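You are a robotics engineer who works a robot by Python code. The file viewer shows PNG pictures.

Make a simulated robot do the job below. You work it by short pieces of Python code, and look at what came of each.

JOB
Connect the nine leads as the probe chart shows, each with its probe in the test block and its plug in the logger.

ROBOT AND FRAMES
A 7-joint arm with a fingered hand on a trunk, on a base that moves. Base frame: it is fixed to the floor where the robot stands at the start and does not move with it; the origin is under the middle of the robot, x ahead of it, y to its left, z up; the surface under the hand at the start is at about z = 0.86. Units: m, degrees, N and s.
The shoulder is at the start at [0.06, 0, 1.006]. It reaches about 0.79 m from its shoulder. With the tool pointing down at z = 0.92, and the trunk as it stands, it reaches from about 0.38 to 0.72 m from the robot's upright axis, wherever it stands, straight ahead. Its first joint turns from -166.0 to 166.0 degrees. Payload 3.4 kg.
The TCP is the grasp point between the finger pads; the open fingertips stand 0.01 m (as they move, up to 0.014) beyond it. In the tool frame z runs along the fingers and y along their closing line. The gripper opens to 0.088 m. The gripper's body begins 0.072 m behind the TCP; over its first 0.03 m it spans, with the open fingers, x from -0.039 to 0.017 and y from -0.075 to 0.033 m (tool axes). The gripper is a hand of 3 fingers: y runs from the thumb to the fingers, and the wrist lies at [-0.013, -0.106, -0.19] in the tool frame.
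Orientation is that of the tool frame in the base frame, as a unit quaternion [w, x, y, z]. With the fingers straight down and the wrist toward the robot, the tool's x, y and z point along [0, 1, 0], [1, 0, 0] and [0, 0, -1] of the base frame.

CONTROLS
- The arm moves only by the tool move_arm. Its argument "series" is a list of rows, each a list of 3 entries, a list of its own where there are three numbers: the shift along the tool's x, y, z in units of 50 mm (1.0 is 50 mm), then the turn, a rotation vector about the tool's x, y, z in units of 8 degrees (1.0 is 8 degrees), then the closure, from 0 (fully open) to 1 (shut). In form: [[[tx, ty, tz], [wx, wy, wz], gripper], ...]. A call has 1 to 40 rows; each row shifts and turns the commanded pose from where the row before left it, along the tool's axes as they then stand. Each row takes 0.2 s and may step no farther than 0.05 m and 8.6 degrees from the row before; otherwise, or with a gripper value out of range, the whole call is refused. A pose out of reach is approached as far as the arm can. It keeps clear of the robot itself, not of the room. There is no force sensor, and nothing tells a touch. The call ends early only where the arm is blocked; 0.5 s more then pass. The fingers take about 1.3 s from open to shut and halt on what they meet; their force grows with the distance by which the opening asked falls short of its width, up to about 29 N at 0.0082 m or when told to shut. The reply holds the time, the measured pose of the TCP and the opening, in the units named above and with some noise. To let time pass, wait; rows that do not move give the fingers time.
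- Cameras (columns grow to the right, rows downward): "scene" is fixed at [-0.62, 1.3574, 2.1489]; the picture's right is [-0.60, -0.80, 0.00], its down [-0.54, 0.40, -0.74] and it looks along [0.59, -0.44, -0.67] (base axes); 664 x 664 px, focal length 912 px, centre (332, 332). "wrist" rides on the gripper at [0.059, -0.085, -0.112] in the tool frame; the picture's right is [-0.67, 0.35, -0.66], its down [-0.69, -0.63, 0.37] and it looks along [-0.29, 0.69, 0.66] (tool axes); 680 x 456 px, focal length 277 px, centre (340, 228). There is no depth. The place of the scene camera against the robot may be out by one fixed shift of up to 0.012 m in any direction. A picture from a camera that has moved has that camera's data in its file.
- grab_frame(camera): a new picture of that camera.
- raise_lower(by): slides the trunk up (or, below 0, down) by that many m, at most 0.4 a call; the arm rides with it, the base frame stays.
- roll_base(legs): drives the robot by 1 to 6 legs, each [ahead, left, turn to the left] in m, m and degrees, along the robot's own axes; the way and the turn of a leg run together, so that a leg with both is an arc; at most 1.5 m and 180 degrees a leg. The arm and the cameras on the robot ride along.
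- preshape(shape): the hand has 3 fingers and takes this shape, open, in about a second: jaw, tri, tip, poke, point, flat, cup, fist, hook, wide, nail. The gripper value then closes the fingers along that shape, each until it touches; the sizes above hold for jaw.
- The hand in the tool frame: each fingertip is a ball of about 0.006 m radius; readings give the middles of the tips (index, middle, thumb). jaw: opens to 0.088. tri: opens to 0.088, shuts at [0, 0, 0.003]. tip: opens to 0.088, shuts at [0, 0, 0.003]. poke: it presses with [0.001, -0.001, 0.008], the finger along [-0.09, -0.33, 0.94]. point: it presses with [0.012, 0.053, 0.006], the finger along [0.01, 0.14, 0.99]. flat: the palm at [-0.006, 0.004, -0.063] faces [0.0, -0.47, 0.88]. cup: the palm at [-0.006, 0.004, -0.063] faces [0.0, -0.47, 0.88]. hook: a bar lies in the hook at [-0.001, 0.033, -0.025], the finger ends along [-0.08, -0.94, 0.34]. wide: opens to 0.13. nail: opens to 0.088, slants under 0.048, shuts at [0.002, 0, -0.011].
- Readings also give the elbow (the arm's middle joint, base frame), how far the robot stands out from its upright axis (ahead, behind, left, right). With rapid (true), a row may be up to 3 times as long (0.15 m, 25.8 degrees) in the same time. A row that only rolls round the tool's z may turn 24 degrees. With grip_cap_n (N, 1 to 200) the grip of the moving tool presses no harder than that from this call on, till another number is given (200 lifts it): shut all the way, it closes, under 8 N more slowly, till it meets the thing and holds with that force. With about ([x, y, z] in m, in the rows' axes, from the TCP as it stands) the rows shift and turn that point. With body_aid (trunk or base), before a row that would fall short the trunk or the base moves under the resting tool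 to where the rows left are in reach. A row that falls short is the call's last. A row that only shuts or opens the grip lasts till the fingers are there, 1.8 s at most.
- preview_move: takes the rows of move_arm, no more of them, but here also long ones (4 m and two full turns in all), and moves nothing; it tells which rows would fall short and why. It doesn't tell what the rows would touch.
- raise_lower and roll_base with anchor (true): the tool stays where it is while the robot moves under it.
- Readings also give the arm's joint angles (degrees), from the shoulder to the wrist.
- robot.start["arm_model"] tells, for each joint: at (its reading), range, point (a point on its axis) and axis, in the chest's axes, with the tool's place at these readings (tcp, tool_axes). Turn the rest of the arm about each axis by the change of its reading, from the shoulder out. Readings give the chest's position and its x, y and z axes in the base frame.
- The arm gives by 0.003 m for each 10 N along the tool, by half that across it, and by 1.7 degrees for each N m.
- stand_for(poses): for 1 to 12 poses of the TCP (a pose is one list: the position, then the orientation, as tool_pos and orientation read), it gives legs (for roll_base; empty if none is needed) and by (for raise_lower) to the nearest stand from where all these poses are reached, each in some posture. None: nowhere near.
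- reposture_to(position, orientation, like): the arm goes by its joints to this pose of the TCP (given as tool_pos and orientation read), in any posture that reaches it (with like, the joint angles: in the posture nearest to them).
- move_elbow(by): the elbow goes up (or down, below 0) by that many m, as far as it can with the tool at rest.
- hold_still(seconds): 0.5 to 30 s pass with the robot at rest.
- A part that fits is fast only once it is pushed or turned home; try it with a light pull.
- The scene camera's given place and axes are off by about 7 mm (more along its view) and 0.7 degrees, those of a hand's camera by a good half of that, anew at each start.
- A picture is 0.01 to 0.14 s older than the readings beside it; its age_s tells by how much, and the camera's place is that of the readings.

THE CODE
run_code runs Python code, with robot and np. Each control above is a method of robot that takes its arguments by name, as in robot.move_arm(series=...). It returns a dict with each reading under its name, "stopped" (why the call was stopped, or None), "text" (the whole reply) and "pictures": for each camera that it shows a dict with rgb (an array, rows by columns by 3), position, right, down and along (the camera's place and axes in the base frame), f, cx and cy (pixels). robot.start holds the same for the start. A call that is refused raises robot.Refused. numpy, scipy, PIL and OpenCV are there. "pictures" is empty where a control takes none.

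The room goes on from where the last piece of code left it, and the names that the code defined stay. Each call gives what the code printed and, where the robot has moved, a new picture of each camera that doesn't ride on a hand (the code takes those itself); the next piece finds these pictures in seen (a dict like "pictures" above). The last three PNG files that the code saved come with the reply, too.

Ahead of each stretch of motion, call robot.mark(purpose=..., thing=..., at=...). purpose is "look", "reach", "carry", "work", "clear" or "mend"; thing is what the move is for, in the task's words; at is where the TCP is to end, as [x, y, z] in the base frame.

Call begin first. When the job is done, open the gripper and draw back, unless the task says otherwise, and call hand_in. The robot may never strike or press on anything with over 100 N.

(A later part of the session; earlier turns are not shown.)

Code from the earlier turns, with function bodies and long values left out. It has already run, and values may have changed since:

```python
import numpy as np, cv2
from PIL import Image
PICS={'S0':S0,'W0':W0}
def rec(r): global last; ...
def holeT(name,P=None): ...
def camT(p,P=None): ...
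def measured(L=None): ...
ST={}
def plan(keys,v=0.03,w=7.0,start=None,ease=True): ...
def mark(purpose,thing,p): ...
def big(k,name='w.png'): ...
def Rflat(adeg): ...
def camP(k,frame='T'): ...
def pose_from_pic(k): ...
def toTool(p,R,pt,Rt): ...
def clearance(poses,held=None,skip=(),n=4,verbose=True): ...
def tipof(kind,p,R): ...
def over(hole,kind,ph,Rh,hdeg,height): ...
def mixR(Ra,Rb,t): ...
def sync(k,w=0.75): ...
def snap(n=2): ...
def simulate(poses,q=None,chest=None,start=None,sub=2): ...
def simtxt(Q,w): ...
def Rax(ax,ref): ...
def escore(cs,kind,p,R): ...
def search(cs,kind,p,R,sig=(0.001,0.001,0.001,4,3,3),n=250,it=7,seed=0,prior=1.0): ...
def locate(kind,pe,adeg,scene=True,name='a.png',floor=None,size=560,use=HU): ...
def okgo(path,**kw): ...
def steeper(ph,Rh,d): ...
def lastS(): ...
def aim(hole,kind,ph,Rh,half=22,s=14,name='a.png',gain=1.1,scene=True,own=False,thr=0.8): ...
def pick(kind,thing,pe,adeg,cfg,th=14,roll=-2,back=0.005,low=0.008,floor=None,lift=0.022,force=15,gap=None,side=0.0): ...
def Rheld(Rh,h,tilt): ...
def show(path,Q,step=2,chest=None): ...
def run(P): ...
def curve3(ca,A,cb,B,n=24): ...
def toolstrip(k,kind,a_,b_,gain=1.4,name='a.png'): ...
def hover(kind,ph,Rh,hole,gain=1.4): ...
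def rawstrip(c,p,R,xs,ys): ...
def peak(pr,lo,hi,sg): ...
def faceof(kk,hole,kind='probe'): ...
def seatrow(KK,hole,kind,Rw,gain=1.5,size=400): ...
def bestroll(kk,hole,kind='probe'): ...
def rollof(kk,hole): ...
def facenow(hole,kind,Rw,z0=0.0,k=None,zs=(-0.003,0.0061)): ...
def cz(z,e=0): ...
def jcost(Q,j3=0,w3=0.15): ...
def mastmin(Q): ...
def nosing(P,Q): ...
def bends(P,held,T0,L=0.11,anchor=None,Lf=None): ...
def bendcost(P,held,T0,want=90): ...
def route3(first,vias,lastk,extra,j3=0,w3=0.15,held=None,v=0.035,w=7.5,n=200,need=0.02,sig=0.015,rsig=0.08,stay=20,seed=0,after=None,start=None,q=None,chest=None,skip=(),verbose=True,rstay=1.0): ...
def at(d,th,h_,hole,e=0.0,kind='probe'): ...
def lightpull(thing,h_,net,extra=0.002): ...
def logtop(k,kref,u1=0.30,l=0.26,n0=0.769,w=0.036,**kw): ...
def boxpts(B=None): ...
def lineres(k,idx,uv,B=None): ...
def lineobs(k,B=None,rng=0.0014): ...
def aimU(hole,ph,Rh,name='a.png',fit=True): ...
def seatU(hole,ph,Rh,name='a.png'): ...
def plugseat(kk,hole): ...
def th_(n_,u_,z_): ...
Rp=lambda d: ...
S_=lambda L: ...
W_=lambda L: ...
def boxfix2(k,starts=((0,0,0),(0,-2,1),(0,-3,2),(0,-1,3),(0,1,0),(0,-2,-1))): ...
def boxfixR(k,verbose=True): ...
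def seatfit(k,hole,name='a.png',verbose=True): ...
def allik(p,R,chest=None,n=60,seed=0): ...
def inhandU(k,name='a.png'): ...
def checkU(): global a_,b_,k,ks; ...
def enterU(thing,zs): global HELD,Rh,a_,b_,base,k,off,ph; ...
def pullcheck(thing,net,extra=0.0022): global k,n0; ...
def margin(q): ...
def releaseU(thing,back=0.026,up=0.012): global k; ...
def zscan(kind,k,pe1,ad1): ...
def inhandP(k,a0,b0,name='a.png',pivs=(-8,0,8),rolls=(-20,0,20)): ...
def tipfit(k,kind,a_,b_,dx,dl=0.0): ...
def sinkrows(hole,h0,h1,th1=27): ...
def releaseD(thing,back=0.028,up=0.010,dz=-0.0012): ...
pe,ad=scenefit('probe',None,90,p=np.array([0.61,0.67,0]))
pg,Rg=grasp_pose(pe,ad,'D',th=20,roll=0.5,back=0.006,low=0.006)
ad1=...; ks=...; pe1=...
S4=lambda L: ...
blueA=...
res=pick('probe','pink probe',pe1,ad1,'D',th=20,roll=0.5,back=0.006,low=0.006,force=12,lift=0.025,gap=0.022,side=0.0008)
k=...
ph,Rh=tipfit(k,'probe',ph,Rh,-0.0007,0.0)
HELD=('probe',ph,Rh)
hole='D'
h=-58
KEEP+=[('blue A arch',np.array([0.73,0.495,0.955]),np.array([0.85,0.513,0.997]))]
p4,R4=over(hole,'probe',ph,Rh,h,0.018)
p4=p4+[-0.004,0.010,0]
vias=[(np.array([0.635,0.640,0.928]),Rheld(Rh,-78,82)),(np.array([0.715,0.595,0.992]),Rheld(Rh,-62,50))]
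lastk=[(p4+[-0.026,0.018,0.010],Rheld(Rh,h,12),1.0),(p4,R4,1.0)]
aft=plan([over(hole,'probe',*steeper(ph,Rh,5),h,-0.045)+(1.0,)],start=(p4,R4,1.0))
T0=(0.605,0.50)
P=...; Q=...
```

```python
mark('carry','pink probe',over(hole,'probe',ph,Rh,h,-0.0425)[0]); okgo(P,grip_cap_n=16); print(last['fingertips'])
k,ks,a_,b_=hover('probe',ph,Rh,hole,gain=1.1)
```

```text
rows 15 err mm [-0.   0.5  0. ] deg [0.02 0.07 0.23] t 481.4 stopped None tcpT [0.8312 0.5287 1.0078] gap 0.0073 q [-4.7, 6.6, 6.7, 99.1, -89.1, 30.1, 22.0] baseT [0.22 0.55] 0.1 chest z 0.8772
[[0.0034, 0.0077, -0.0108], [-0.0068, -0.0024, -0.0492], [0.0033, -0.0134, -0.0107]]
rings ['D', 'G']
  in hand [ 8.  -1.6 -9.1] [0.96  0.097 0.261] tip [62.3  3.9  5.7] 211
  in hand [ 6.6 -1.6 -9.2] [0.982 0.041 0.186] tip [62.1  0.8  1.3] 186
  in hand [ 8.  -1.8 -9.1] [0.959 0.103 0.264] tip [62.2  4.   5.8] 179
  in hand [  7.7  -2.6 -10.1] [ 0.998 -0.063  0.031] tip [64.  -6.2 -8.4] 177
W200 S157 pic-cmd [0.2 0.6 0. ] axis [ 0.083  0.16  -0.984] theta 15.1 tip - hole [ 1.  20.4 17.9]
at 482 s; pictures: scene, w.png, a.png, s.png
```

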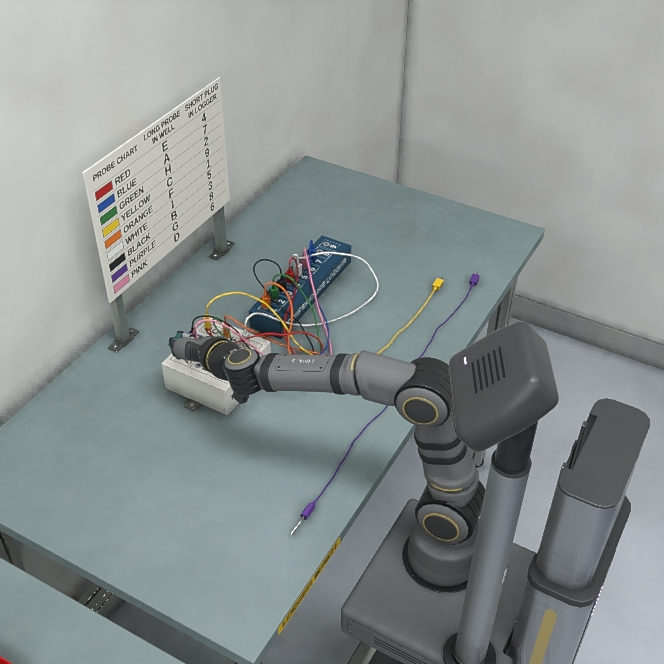

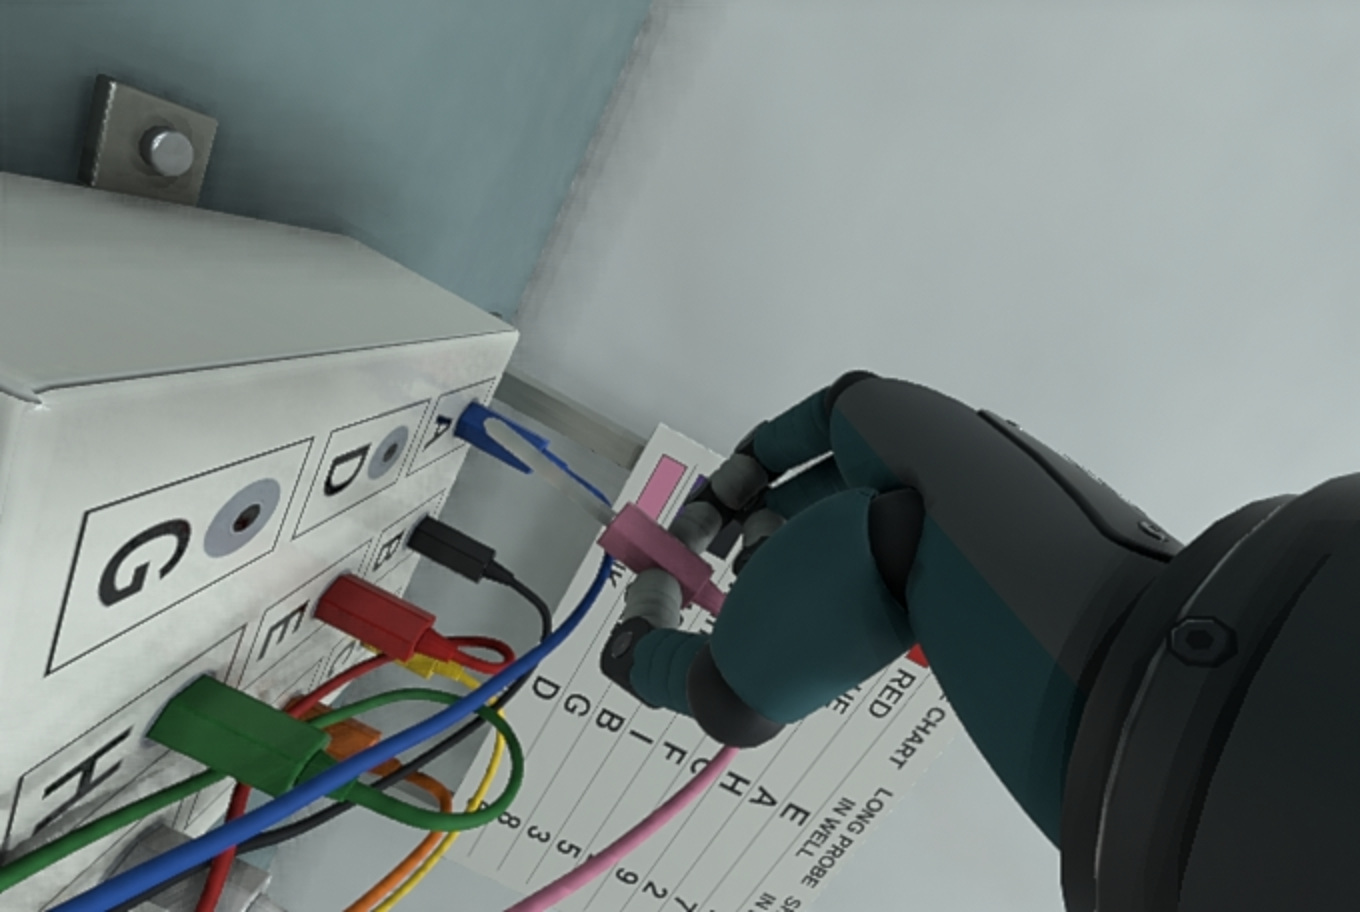

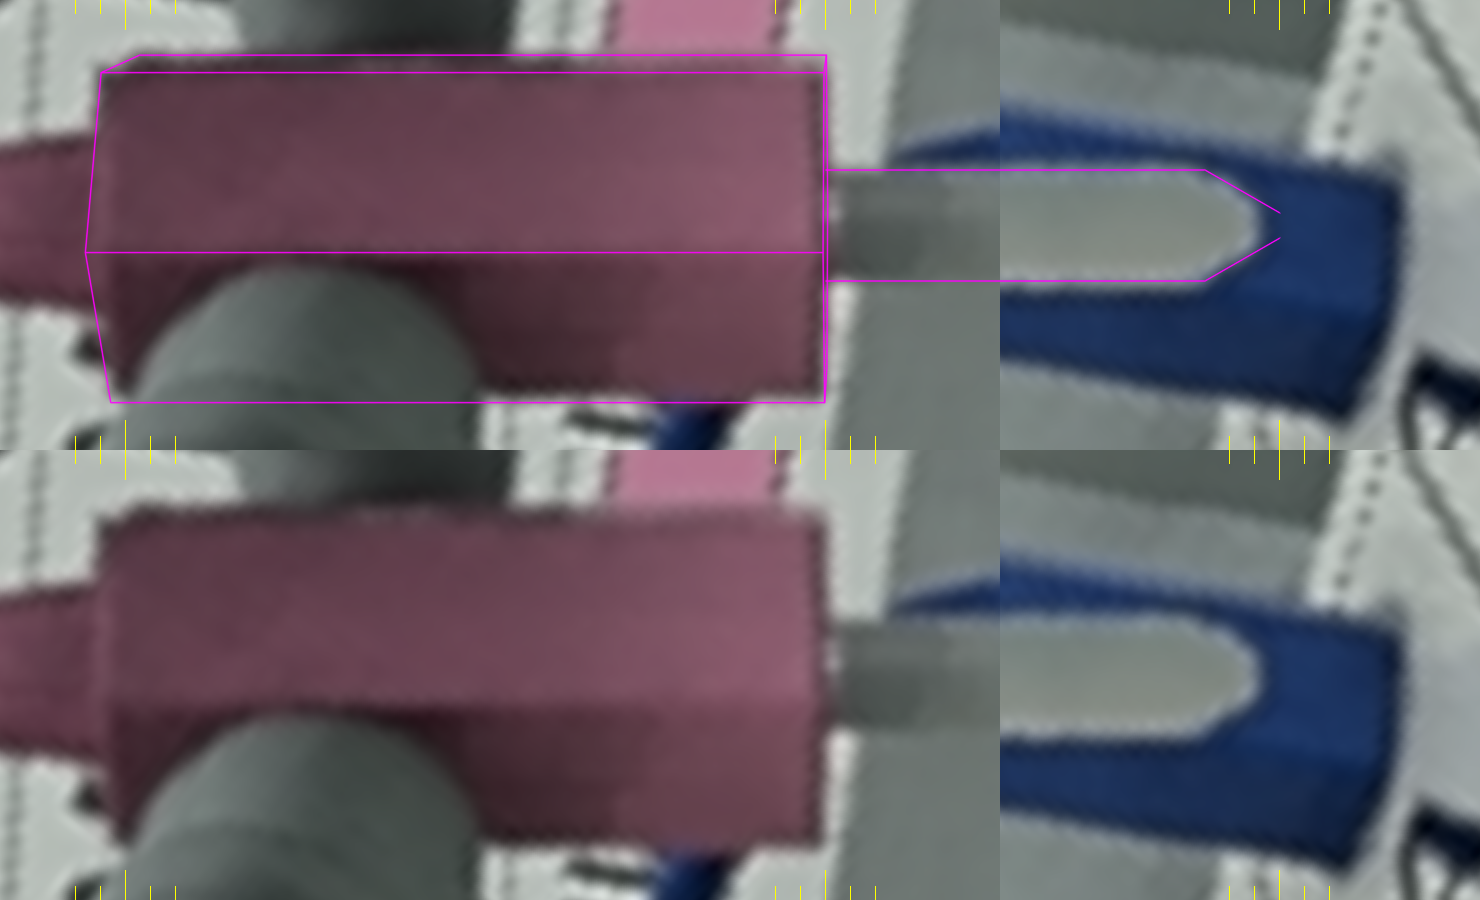

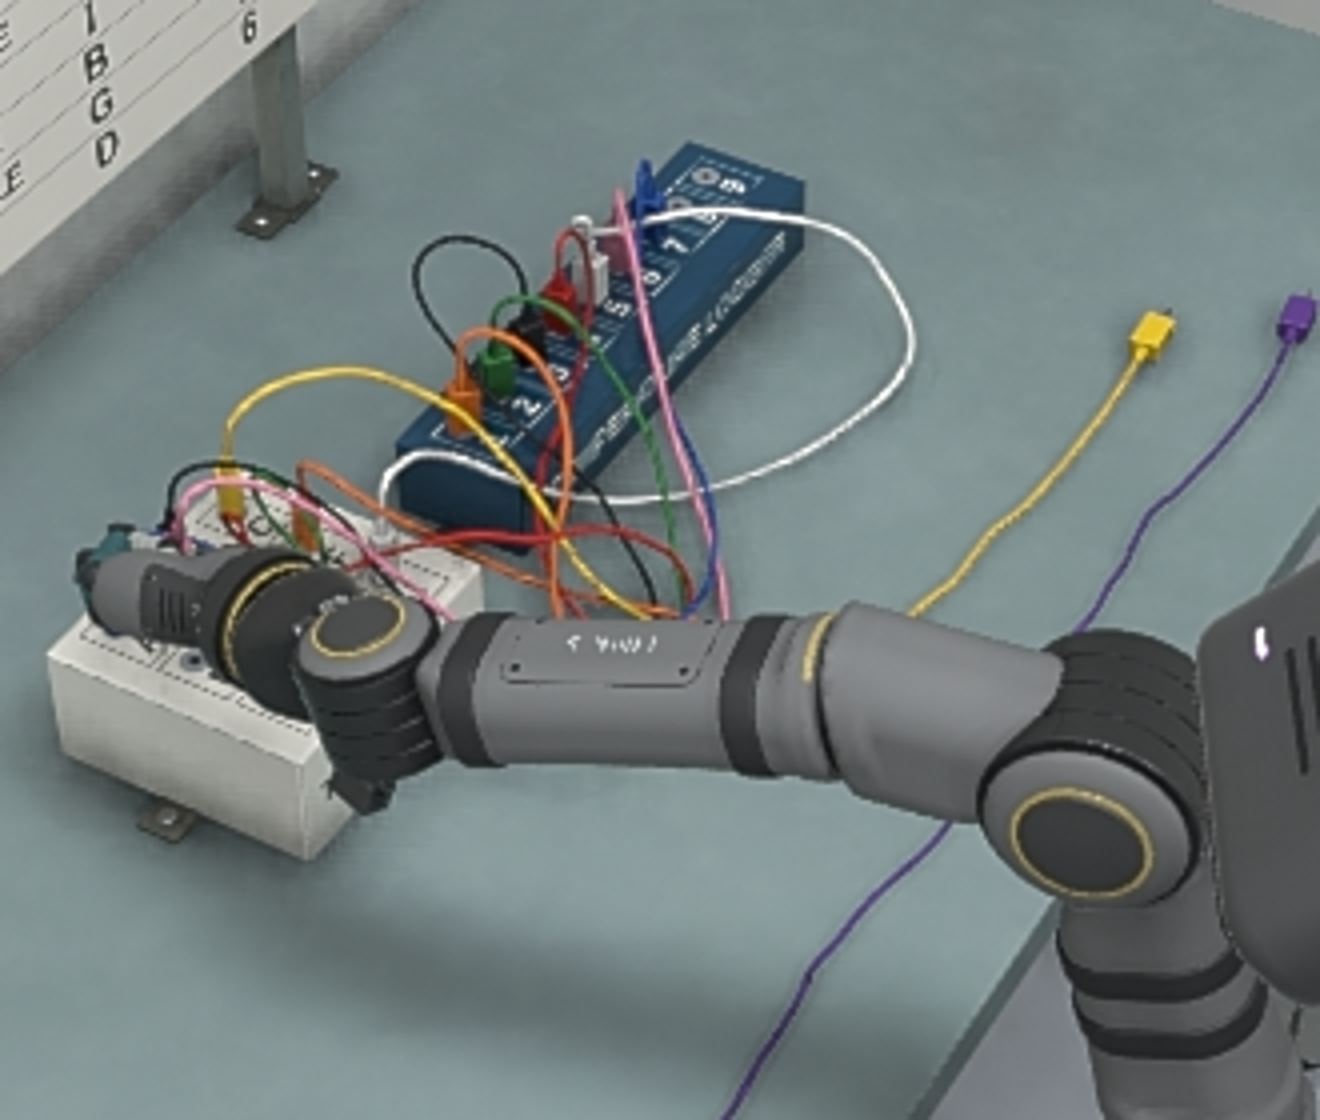

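```python
ph,Rh=tipfit(k,'probe',a_,b_,-0.0006,0.0); HELD=('probe',ph,Rh); sync(k,0.85); h=-60
p5,R5=over(hole,'probe',ph,Rh,h,0.004)
path=plan([(p5+[0,0.003,0.005],R5,1.0),(p5,R5,1.0)],v=0.008,w=3)
clearance(path,HELD,n=5); print(simtxt(*simulate(path))); okgo(path,fuse=0); print(last['fingertips'])
k=aim(hole,'probe',ph,Rh,scene=False,own=True,gain=1.2); toolstrip(k,'probe',ph,Rh,1.3,name='strip.png'); big(k)
```

```text
tip [61.7  5.   7.3] axis [0.951 0.116 0.287] theta 16.7 other [ 61.8 -16.1 -22.7]
clear: blue A arch -4mm tip_@5, block 4mm pin@5, green loop 18mm tip_@5, tail A 30mm idip@5, in A 36mm pin@1
end [ -4.   9.   7.  97. -85.  31.   8.] j1 -5..-4 j4 96..98 j5 -88..-83 j6 31..32 j7 7..20 step 5 miss 0
rows 6 err mm [ 0.  -1.4  0.8] deg [ 0.01  0.15 -0.06] t 483.4 stopped None tcpT [0.8364 0.5168 0.9957] gap 0.0072 q [-4.0, 9.3, 6.7, 97.1, -84.3, 30.9, 7.6] baseT [0.22 0.55] 0.1 chest z 0.8772
[[0.0033, 0.0078, -0.0103], [-0.0068, -0.0024, -0.0492], [0.0047, -0.0131, -0.0119]]
W201 rings ['D', 'G'] pic-cmd [0.3 0.1 0.3] meas-cmd [ 0.  -1.4  0.8] tip - hole [0.2 0.1 4.3]
at 483 s; pictures: scene, a.png, strip.png, w.png
```

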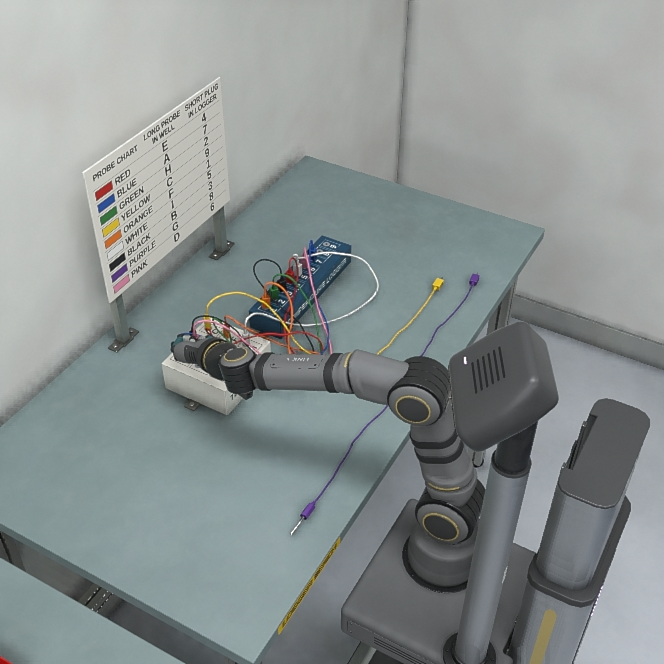

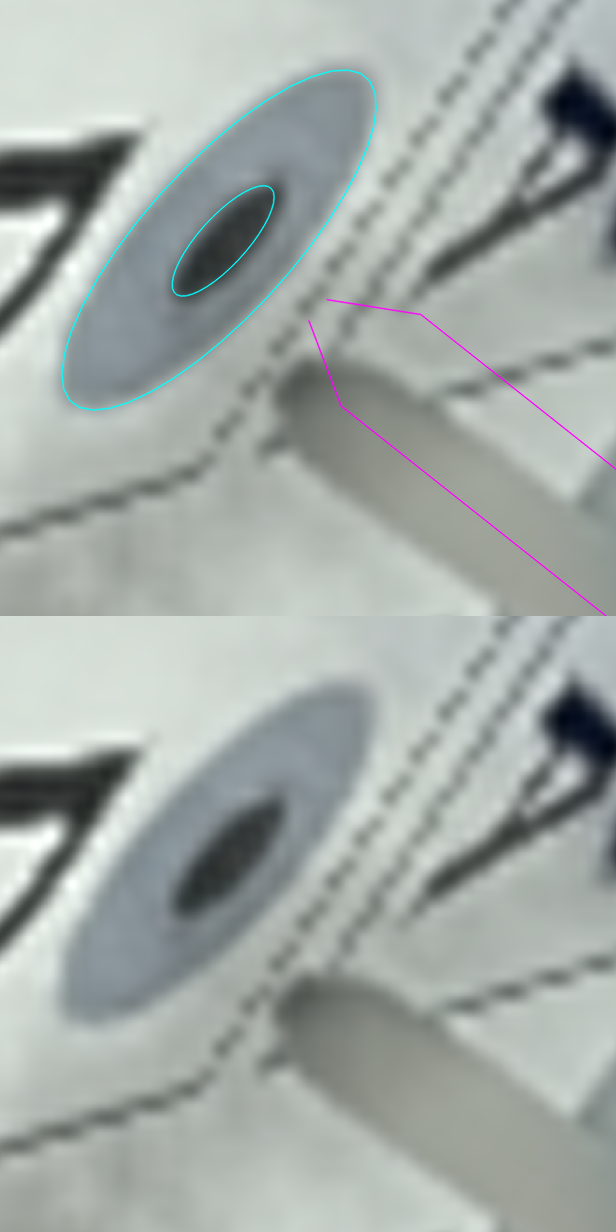

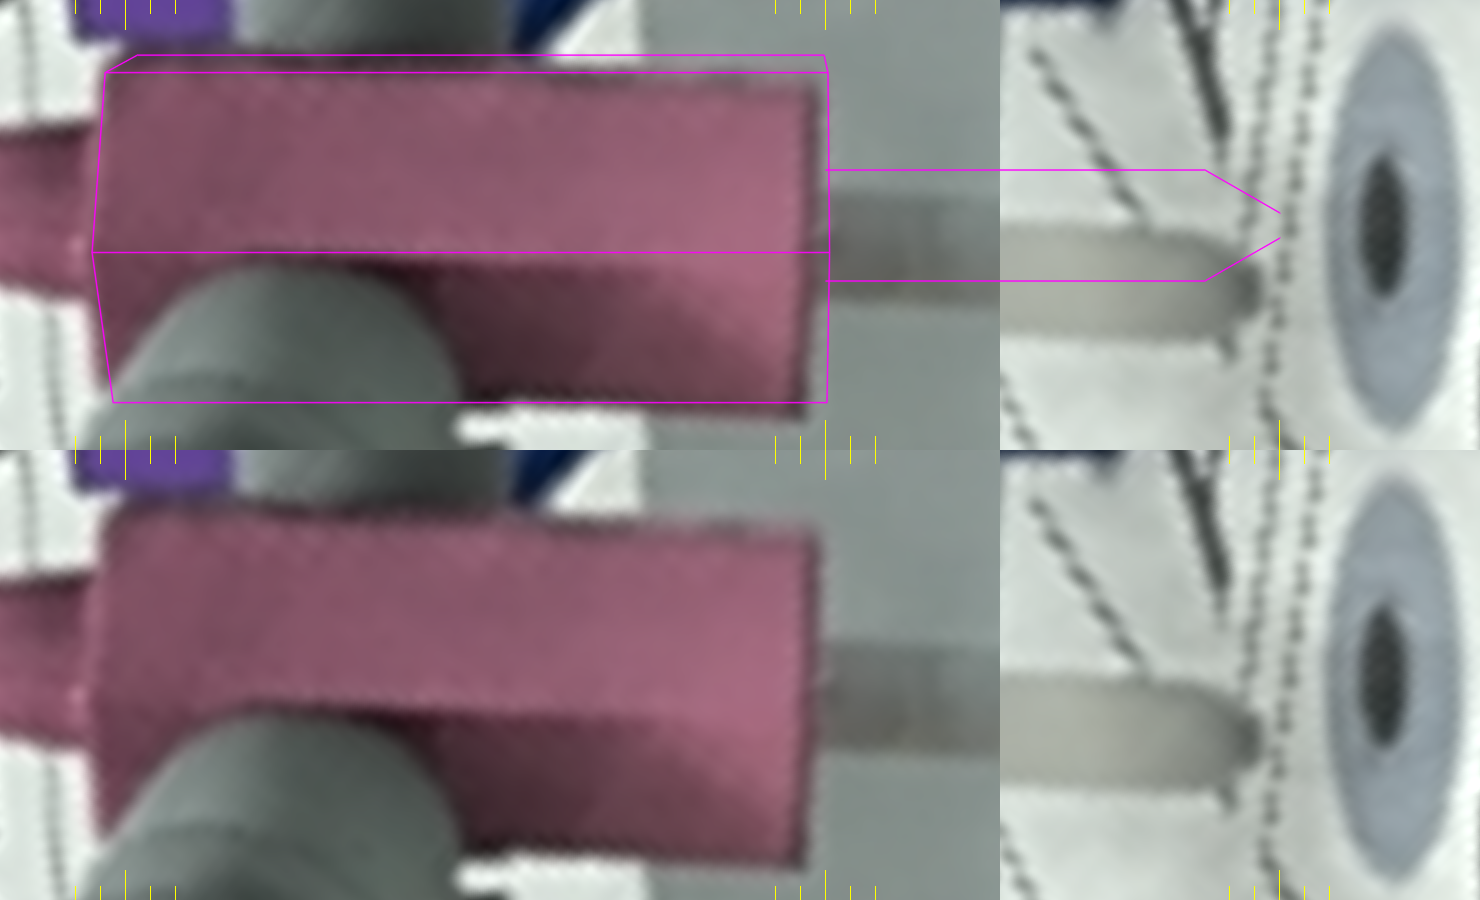

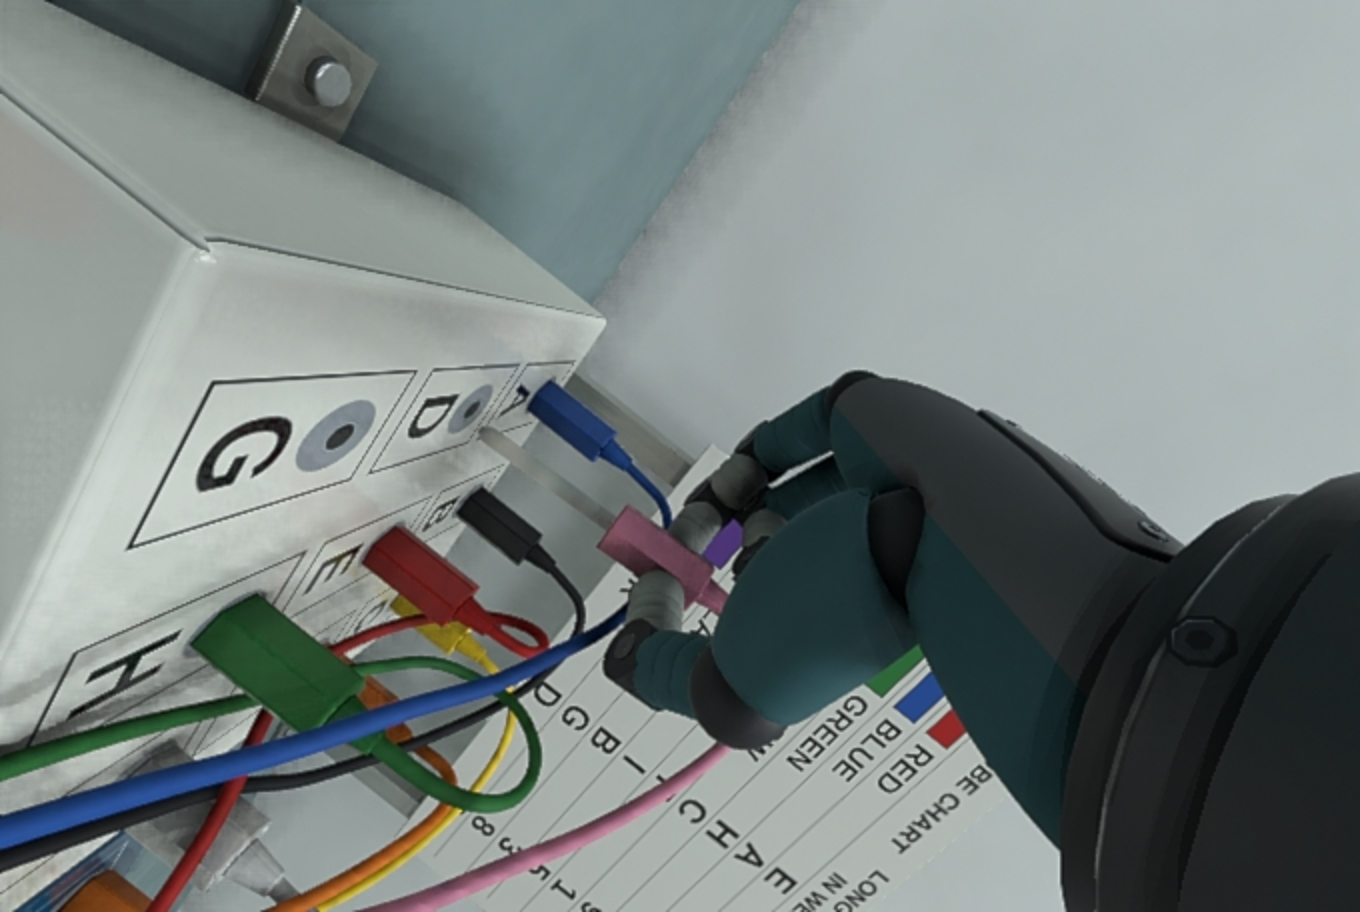

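```python
a1=ph-Rh[:,0]*0.00045
a2,b2=tipfit(k,'probe',a1,Rh,-0.0002,0.0025)
pt,Rt=pose_from_pic(k); cw=camP(k,'tool'); print('tip - hole',((pt+Rt@tipof('probe',a2,b2)-holeT(hole))*1e3).round(1),'axis',(Rt@b2[:,0]).round(3),round(escore([cw],'probe',a2,b2)))
outs=[]
for s_ in range(5):
    a3,b3,sc=search([cw],'probe',a2,b2,sig=(0.0006,0.0007,0.0007,4,2,2),n=160,it=7,seed=s_); outs.append((sc,a3,b3)); print((a3*1e3).round(1),b3[:,0].round(3),(tipof('probe',a3,b3)*1e3).round(1),round(sc),((pt+Rt@tipof('probe',a3,b3)-holeT(hole))*1e3).round(1))
sc,a3,b3=max(outs,key=lambda t:t[0]); toolstrip(k,'probe',a3,b3,1.3,name='strip.png'); toolstrip(k,'probe',a2,b2,1.3,name='a.png')
```

```text
tip [60.9  3.2  8.9] axis [0.945 0.087 0.316] theta 18.4 other [ 61.2 -17.4 -21.3]
tip - hole [-0.4 -2.4  4.8] axis [-0.012 -0.041 -0.999] 178
[ 7.8 -1.9 -9.2] [0.954 0.066 0.294] [61.7  1.8  7.4] 214 [-2.5 -1.7  4.7]
[ 7.7 -1.8 -9.1] [0.955 0.065 0.29 ] [61.6  1.8  7.3] 215 [-2.5 -1.6  4.7]
[ 7.8 -1.9 -9.1] [0.955 0.064 0.289] [61.7  1.7  7.2] 216 [-2.6 -1.6  4.7]
[ 7.5 -1.6 -8.7] [0.953 0.068 0.295] [61.3  2.3  7.9] 213 [-1.7 -2.   4.8]
[ 7.9 -2.  -9.3] [0.953 0.067 0.297] [61.7  1.8  7.4] 216 [-2.5 -1.7  4.6]
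at 483 s; pictures: strip.png, a.png
```

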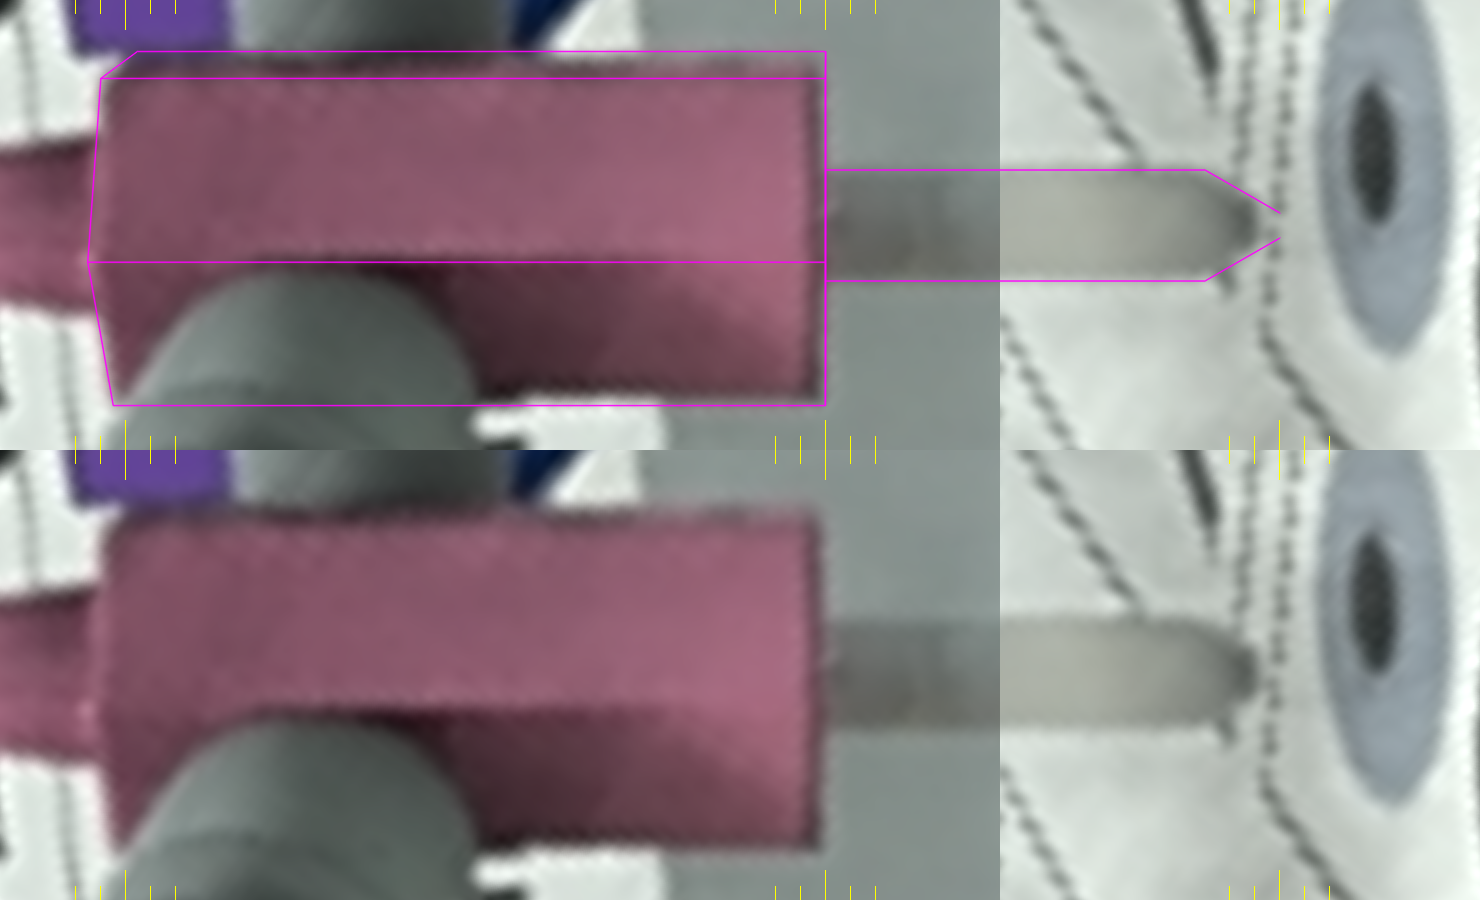

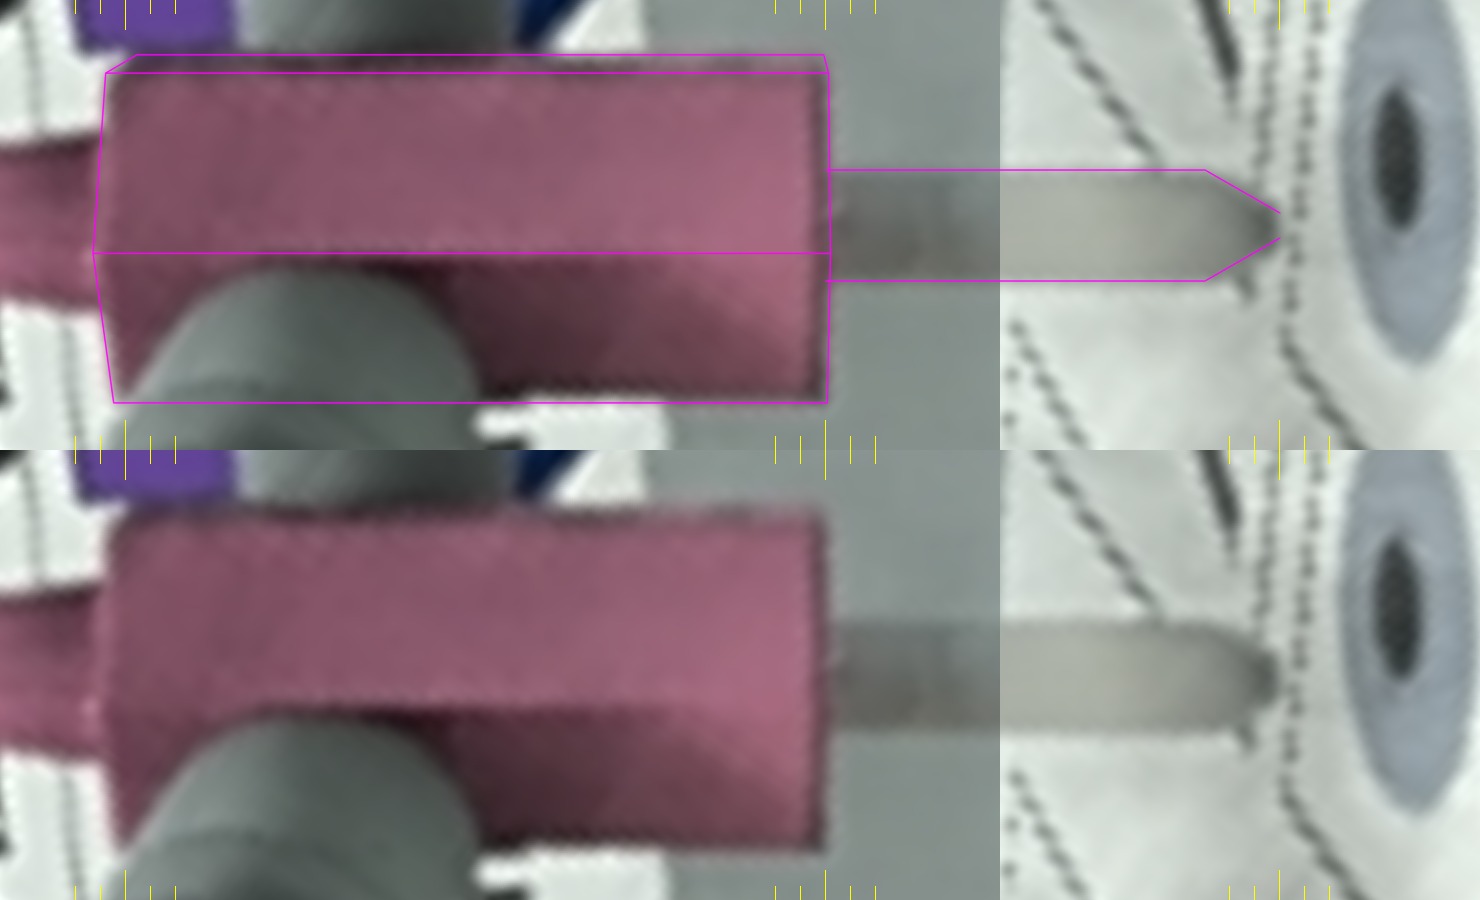

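```python
ph,Rh=0.75*a2+0.25*a3,mixR(b2,Rax(b3[:,0],b2),0.25); HELD=('probe',ph,Rh); print((tipof('probe',ph,Rh)*1e3).round(1))
base=measured()[0]-ST['p']; off=pt-ST['p']; print('base',(base*1e3).round(1),'off',(off*1e3).round(1))
P=[(over(hole,'probe',ph,Rh,h,z_)[0]-off,over(hole,'probe',ph,Rh,h,z_)[1],1.0) for z_ in (0.0035,0.0024,0.0016)]
mark('work','pink probe',over(hole,'probe',ph,Rh,h,-0.0425)[0]); run(P)
k=aim(hole,'probe',ph,Rh,scene=False,own=True,gain=1.2); toolstrip(k,'probe',ph,Rh,1.3,name='strip.png')
```

```text
[61.1  2.8  8.5]
base [ 0.  -1.4  0.8] off [0.3 0.1 0.3]
lag [-0.2 -1.   1.5] [-0.04  0.19 -0.08] t 484.5 stopped None tcpT [0.8359 0.5171 0.9941] gap 0.0071 q [-4.0, 9.1, 6.5, 97.6, -84.5, 30.5, 10.4] baseT [0.22 0.55] 0.1 chest z 0.8772
[[0.0033, 0.0078, -0.0103], [-0.0068, -0.0024, -0.0492], [0.0039, -0.014, -0.0119]]
W202 rings ['D', 'G'] pic-cmd [-0.4 -0.1  0.9] meas-cmd [-0.2 -1.   1.5] tip - hole [-0.9 -0.2  2.3]
at 485 s; pictures: scene, a.png, strip.png
```

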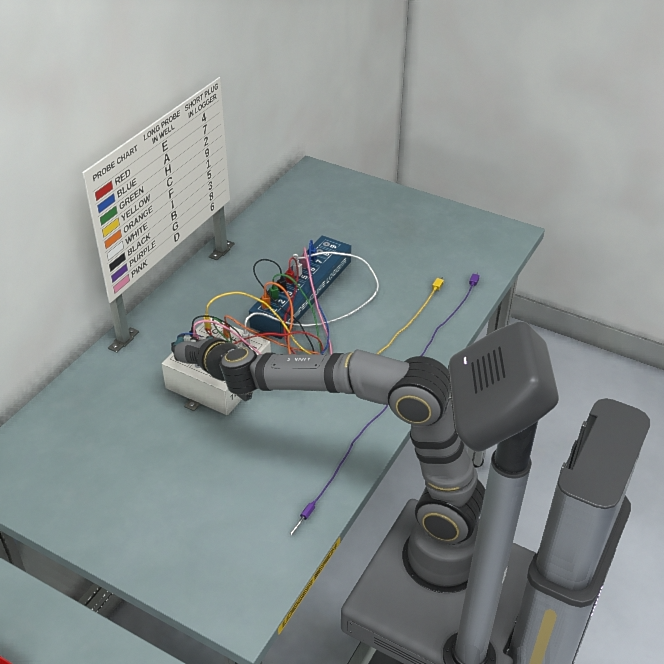

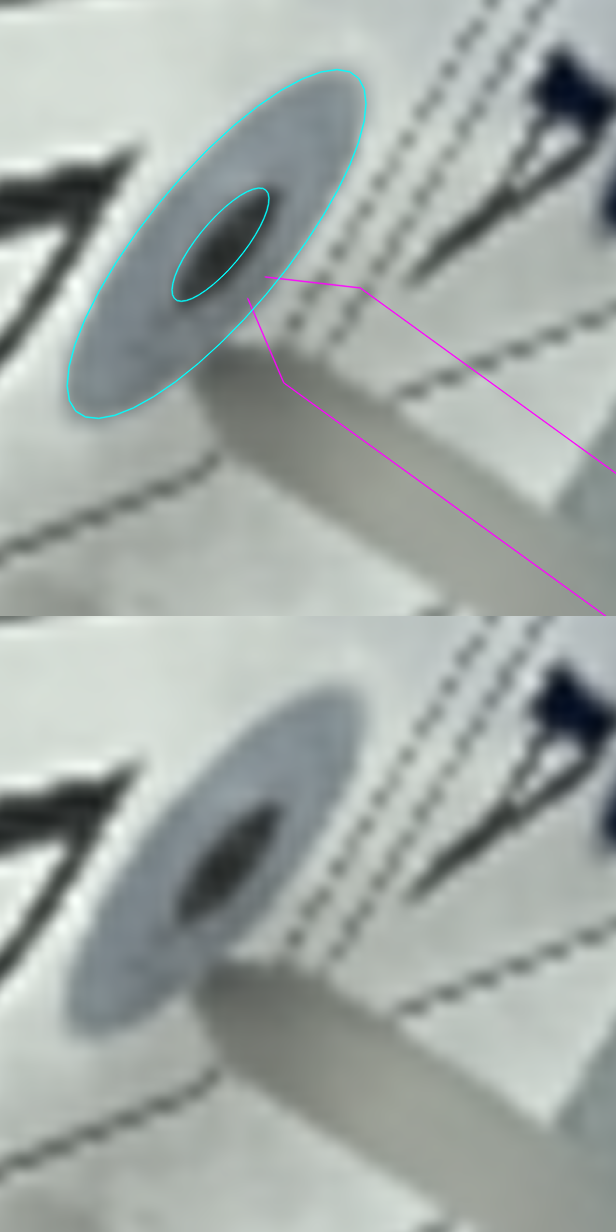

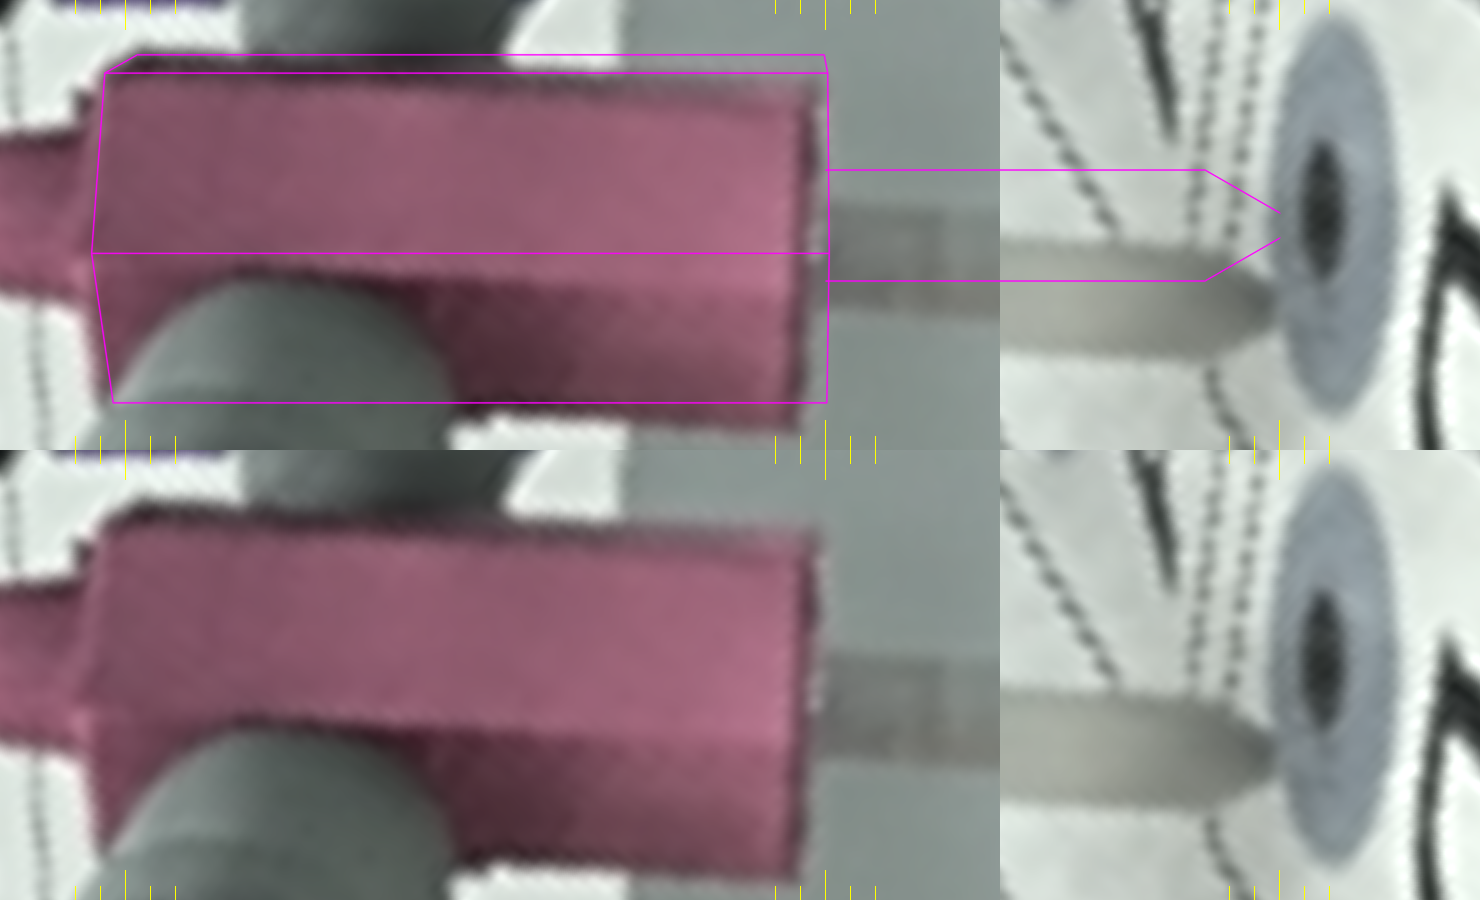

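```python
a1=ph-Rh[:,0]*0.00055
a2,b2=tipfit(k,'probe',a1,Rh,0.0005,0.0032)
kold=k; k=aim(hole,'probe',a2,b2,scene=False,own=True,gain=1.2); toolstrip(k,'probe',a2,b2,1.3,name='strip.png')
pt,Rt=pose_from_pic(k); cw=camP(k,'tool'); print('axis',(Rt@b2[:,0]).round(3),round(escore([cw],'probe',a2,b2)))
for s_ in range(3):
    a3,b3,sc=search([cw],'probe',a2,b2,sig=(0.0006,0.0007,0.0007,4,2,2),n=160,it=7,seed=s_); print((a3*1e3).round(1),b3[:,0].round(3),(tipof('probe',a3,b3)*1e3).round(1),round(sc),((pt+Rt@tipof('probe',a3,b3)-holeT(hole))*1e3).round(1))
```

```text
tip [60.7 -0.9  8.6] axis [0.949 0.02  0.315] theta 18.3 other [ 61.  -18.4 -18.3]
W203 rings ['D', 'G'] pic-cmd [-0.4 -0.1  0.9] meas-cmd [-0.2 -1.   1.5] tip - hole [-4.  -2.2  2.9]
axis [-0.054 -0.035 -0.998] 120
[ 7.1 -2.4 -9.1] [0.949 0.024 0.315] [60.7 -1.1  8.7] 259 [-4.  -2.4  2.9]
[ 7.1 -2.4 -9.1] [0.949 0.025 0.315] [60.7 -1.   8.7] 259 [-4.  -2.4  2.9]
[ 7.2 -2.5 -9.3] [0.947 0.026 0.32 ] [60.7 -1.   8.7] 261 [-4.  -2.4  2.9]
at 485 s; pictures: a.png, strip.png
```

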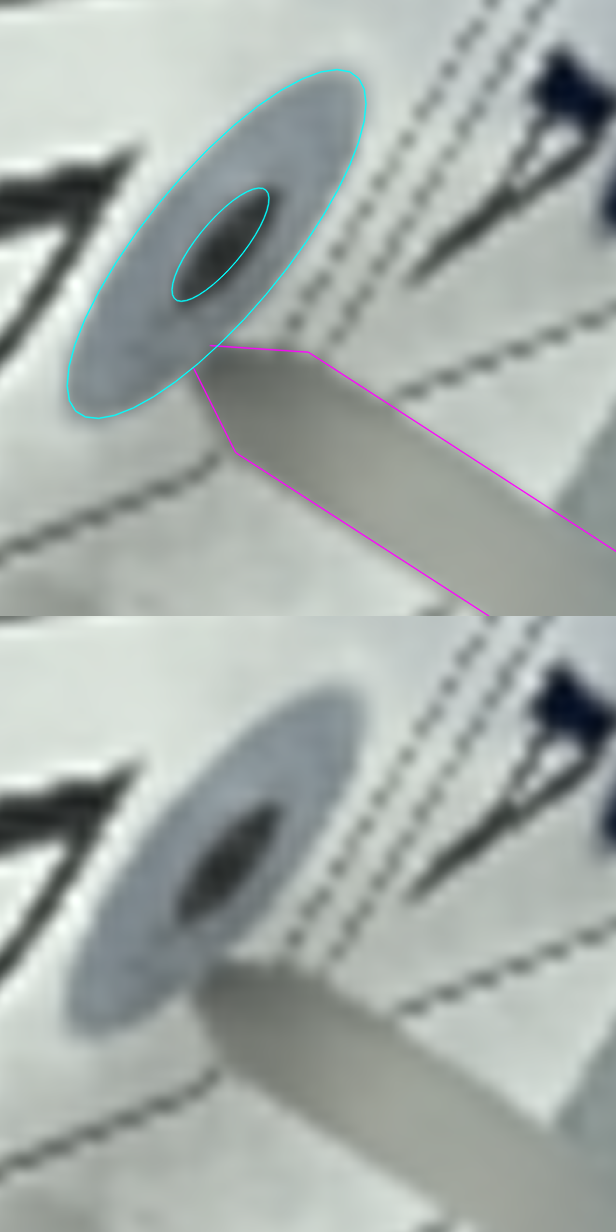

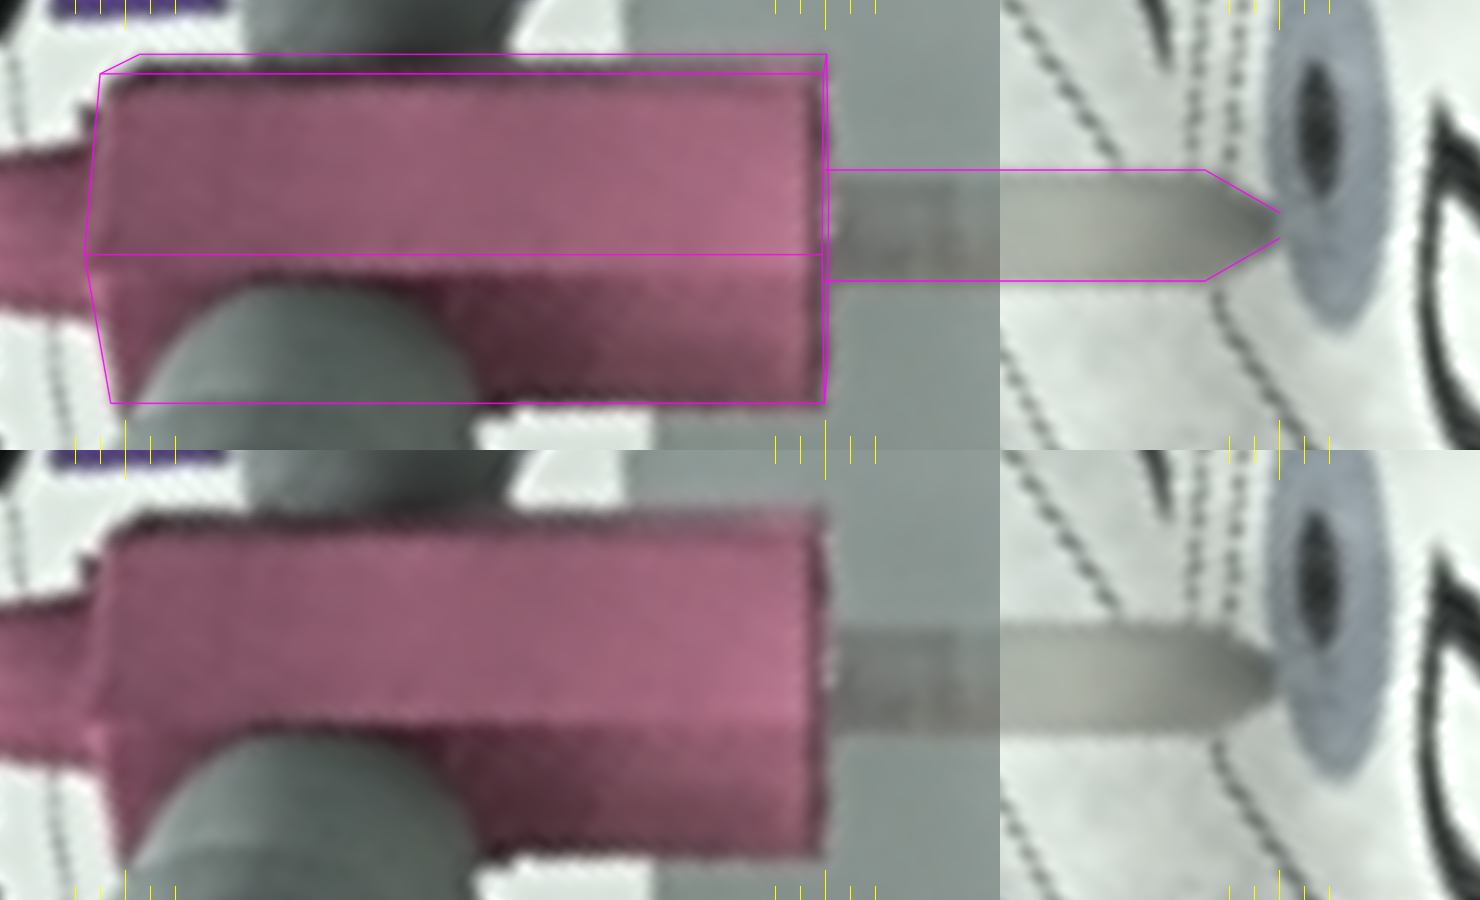

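```python
ph,Rh=a3,b3; HELD=('probe',ph,Rh)
d_=pt+Rt@tipof('probe',ph,Rh)-holeT(hole); p0_=ST['p'].copy(); R_=ST['R'].copy()
P=[(p0_+[-d_[0]*t,-d_[1]*t,dz],R_,1.0) for t,dz in ((0.6,-0.0005),(1.0,-0.0012),(1.0,-0.0016))]
run(P)
k=aim(hole,'probe',ph,Rh,scene=False,own=True,gain=1.2); toolstrip(k,'probe',ph,Rh,1.3,name='strip.png')
```

```text
lag [ 0.7 -0.7  0.5] [-0.05  0.22 -0.07] t 485.7 stopped None tcpT [0.8408 0.5202 0.9907] gap 0.007 q [-4.2, 10.4, 6.6, 96.4, -84.7, 30.9, 10.5] baseT [0.22 0.55] 0.1 chest z 0.8772
[[0.0033, 0.0078, -0.0103], [-0.0068, -0.0024, -0.0492], [0.002, -0.013, -0.0108]]
W204 rings ['D*', 'G'] pic-cmd [ 1.2 -0.1  0.5] meas-cmd [ 0.7 -0.7  0.5] tip - hole [ 1.5 -0.1  0.9]
at 486 s; pictures: scene, a.png, strip.png
```

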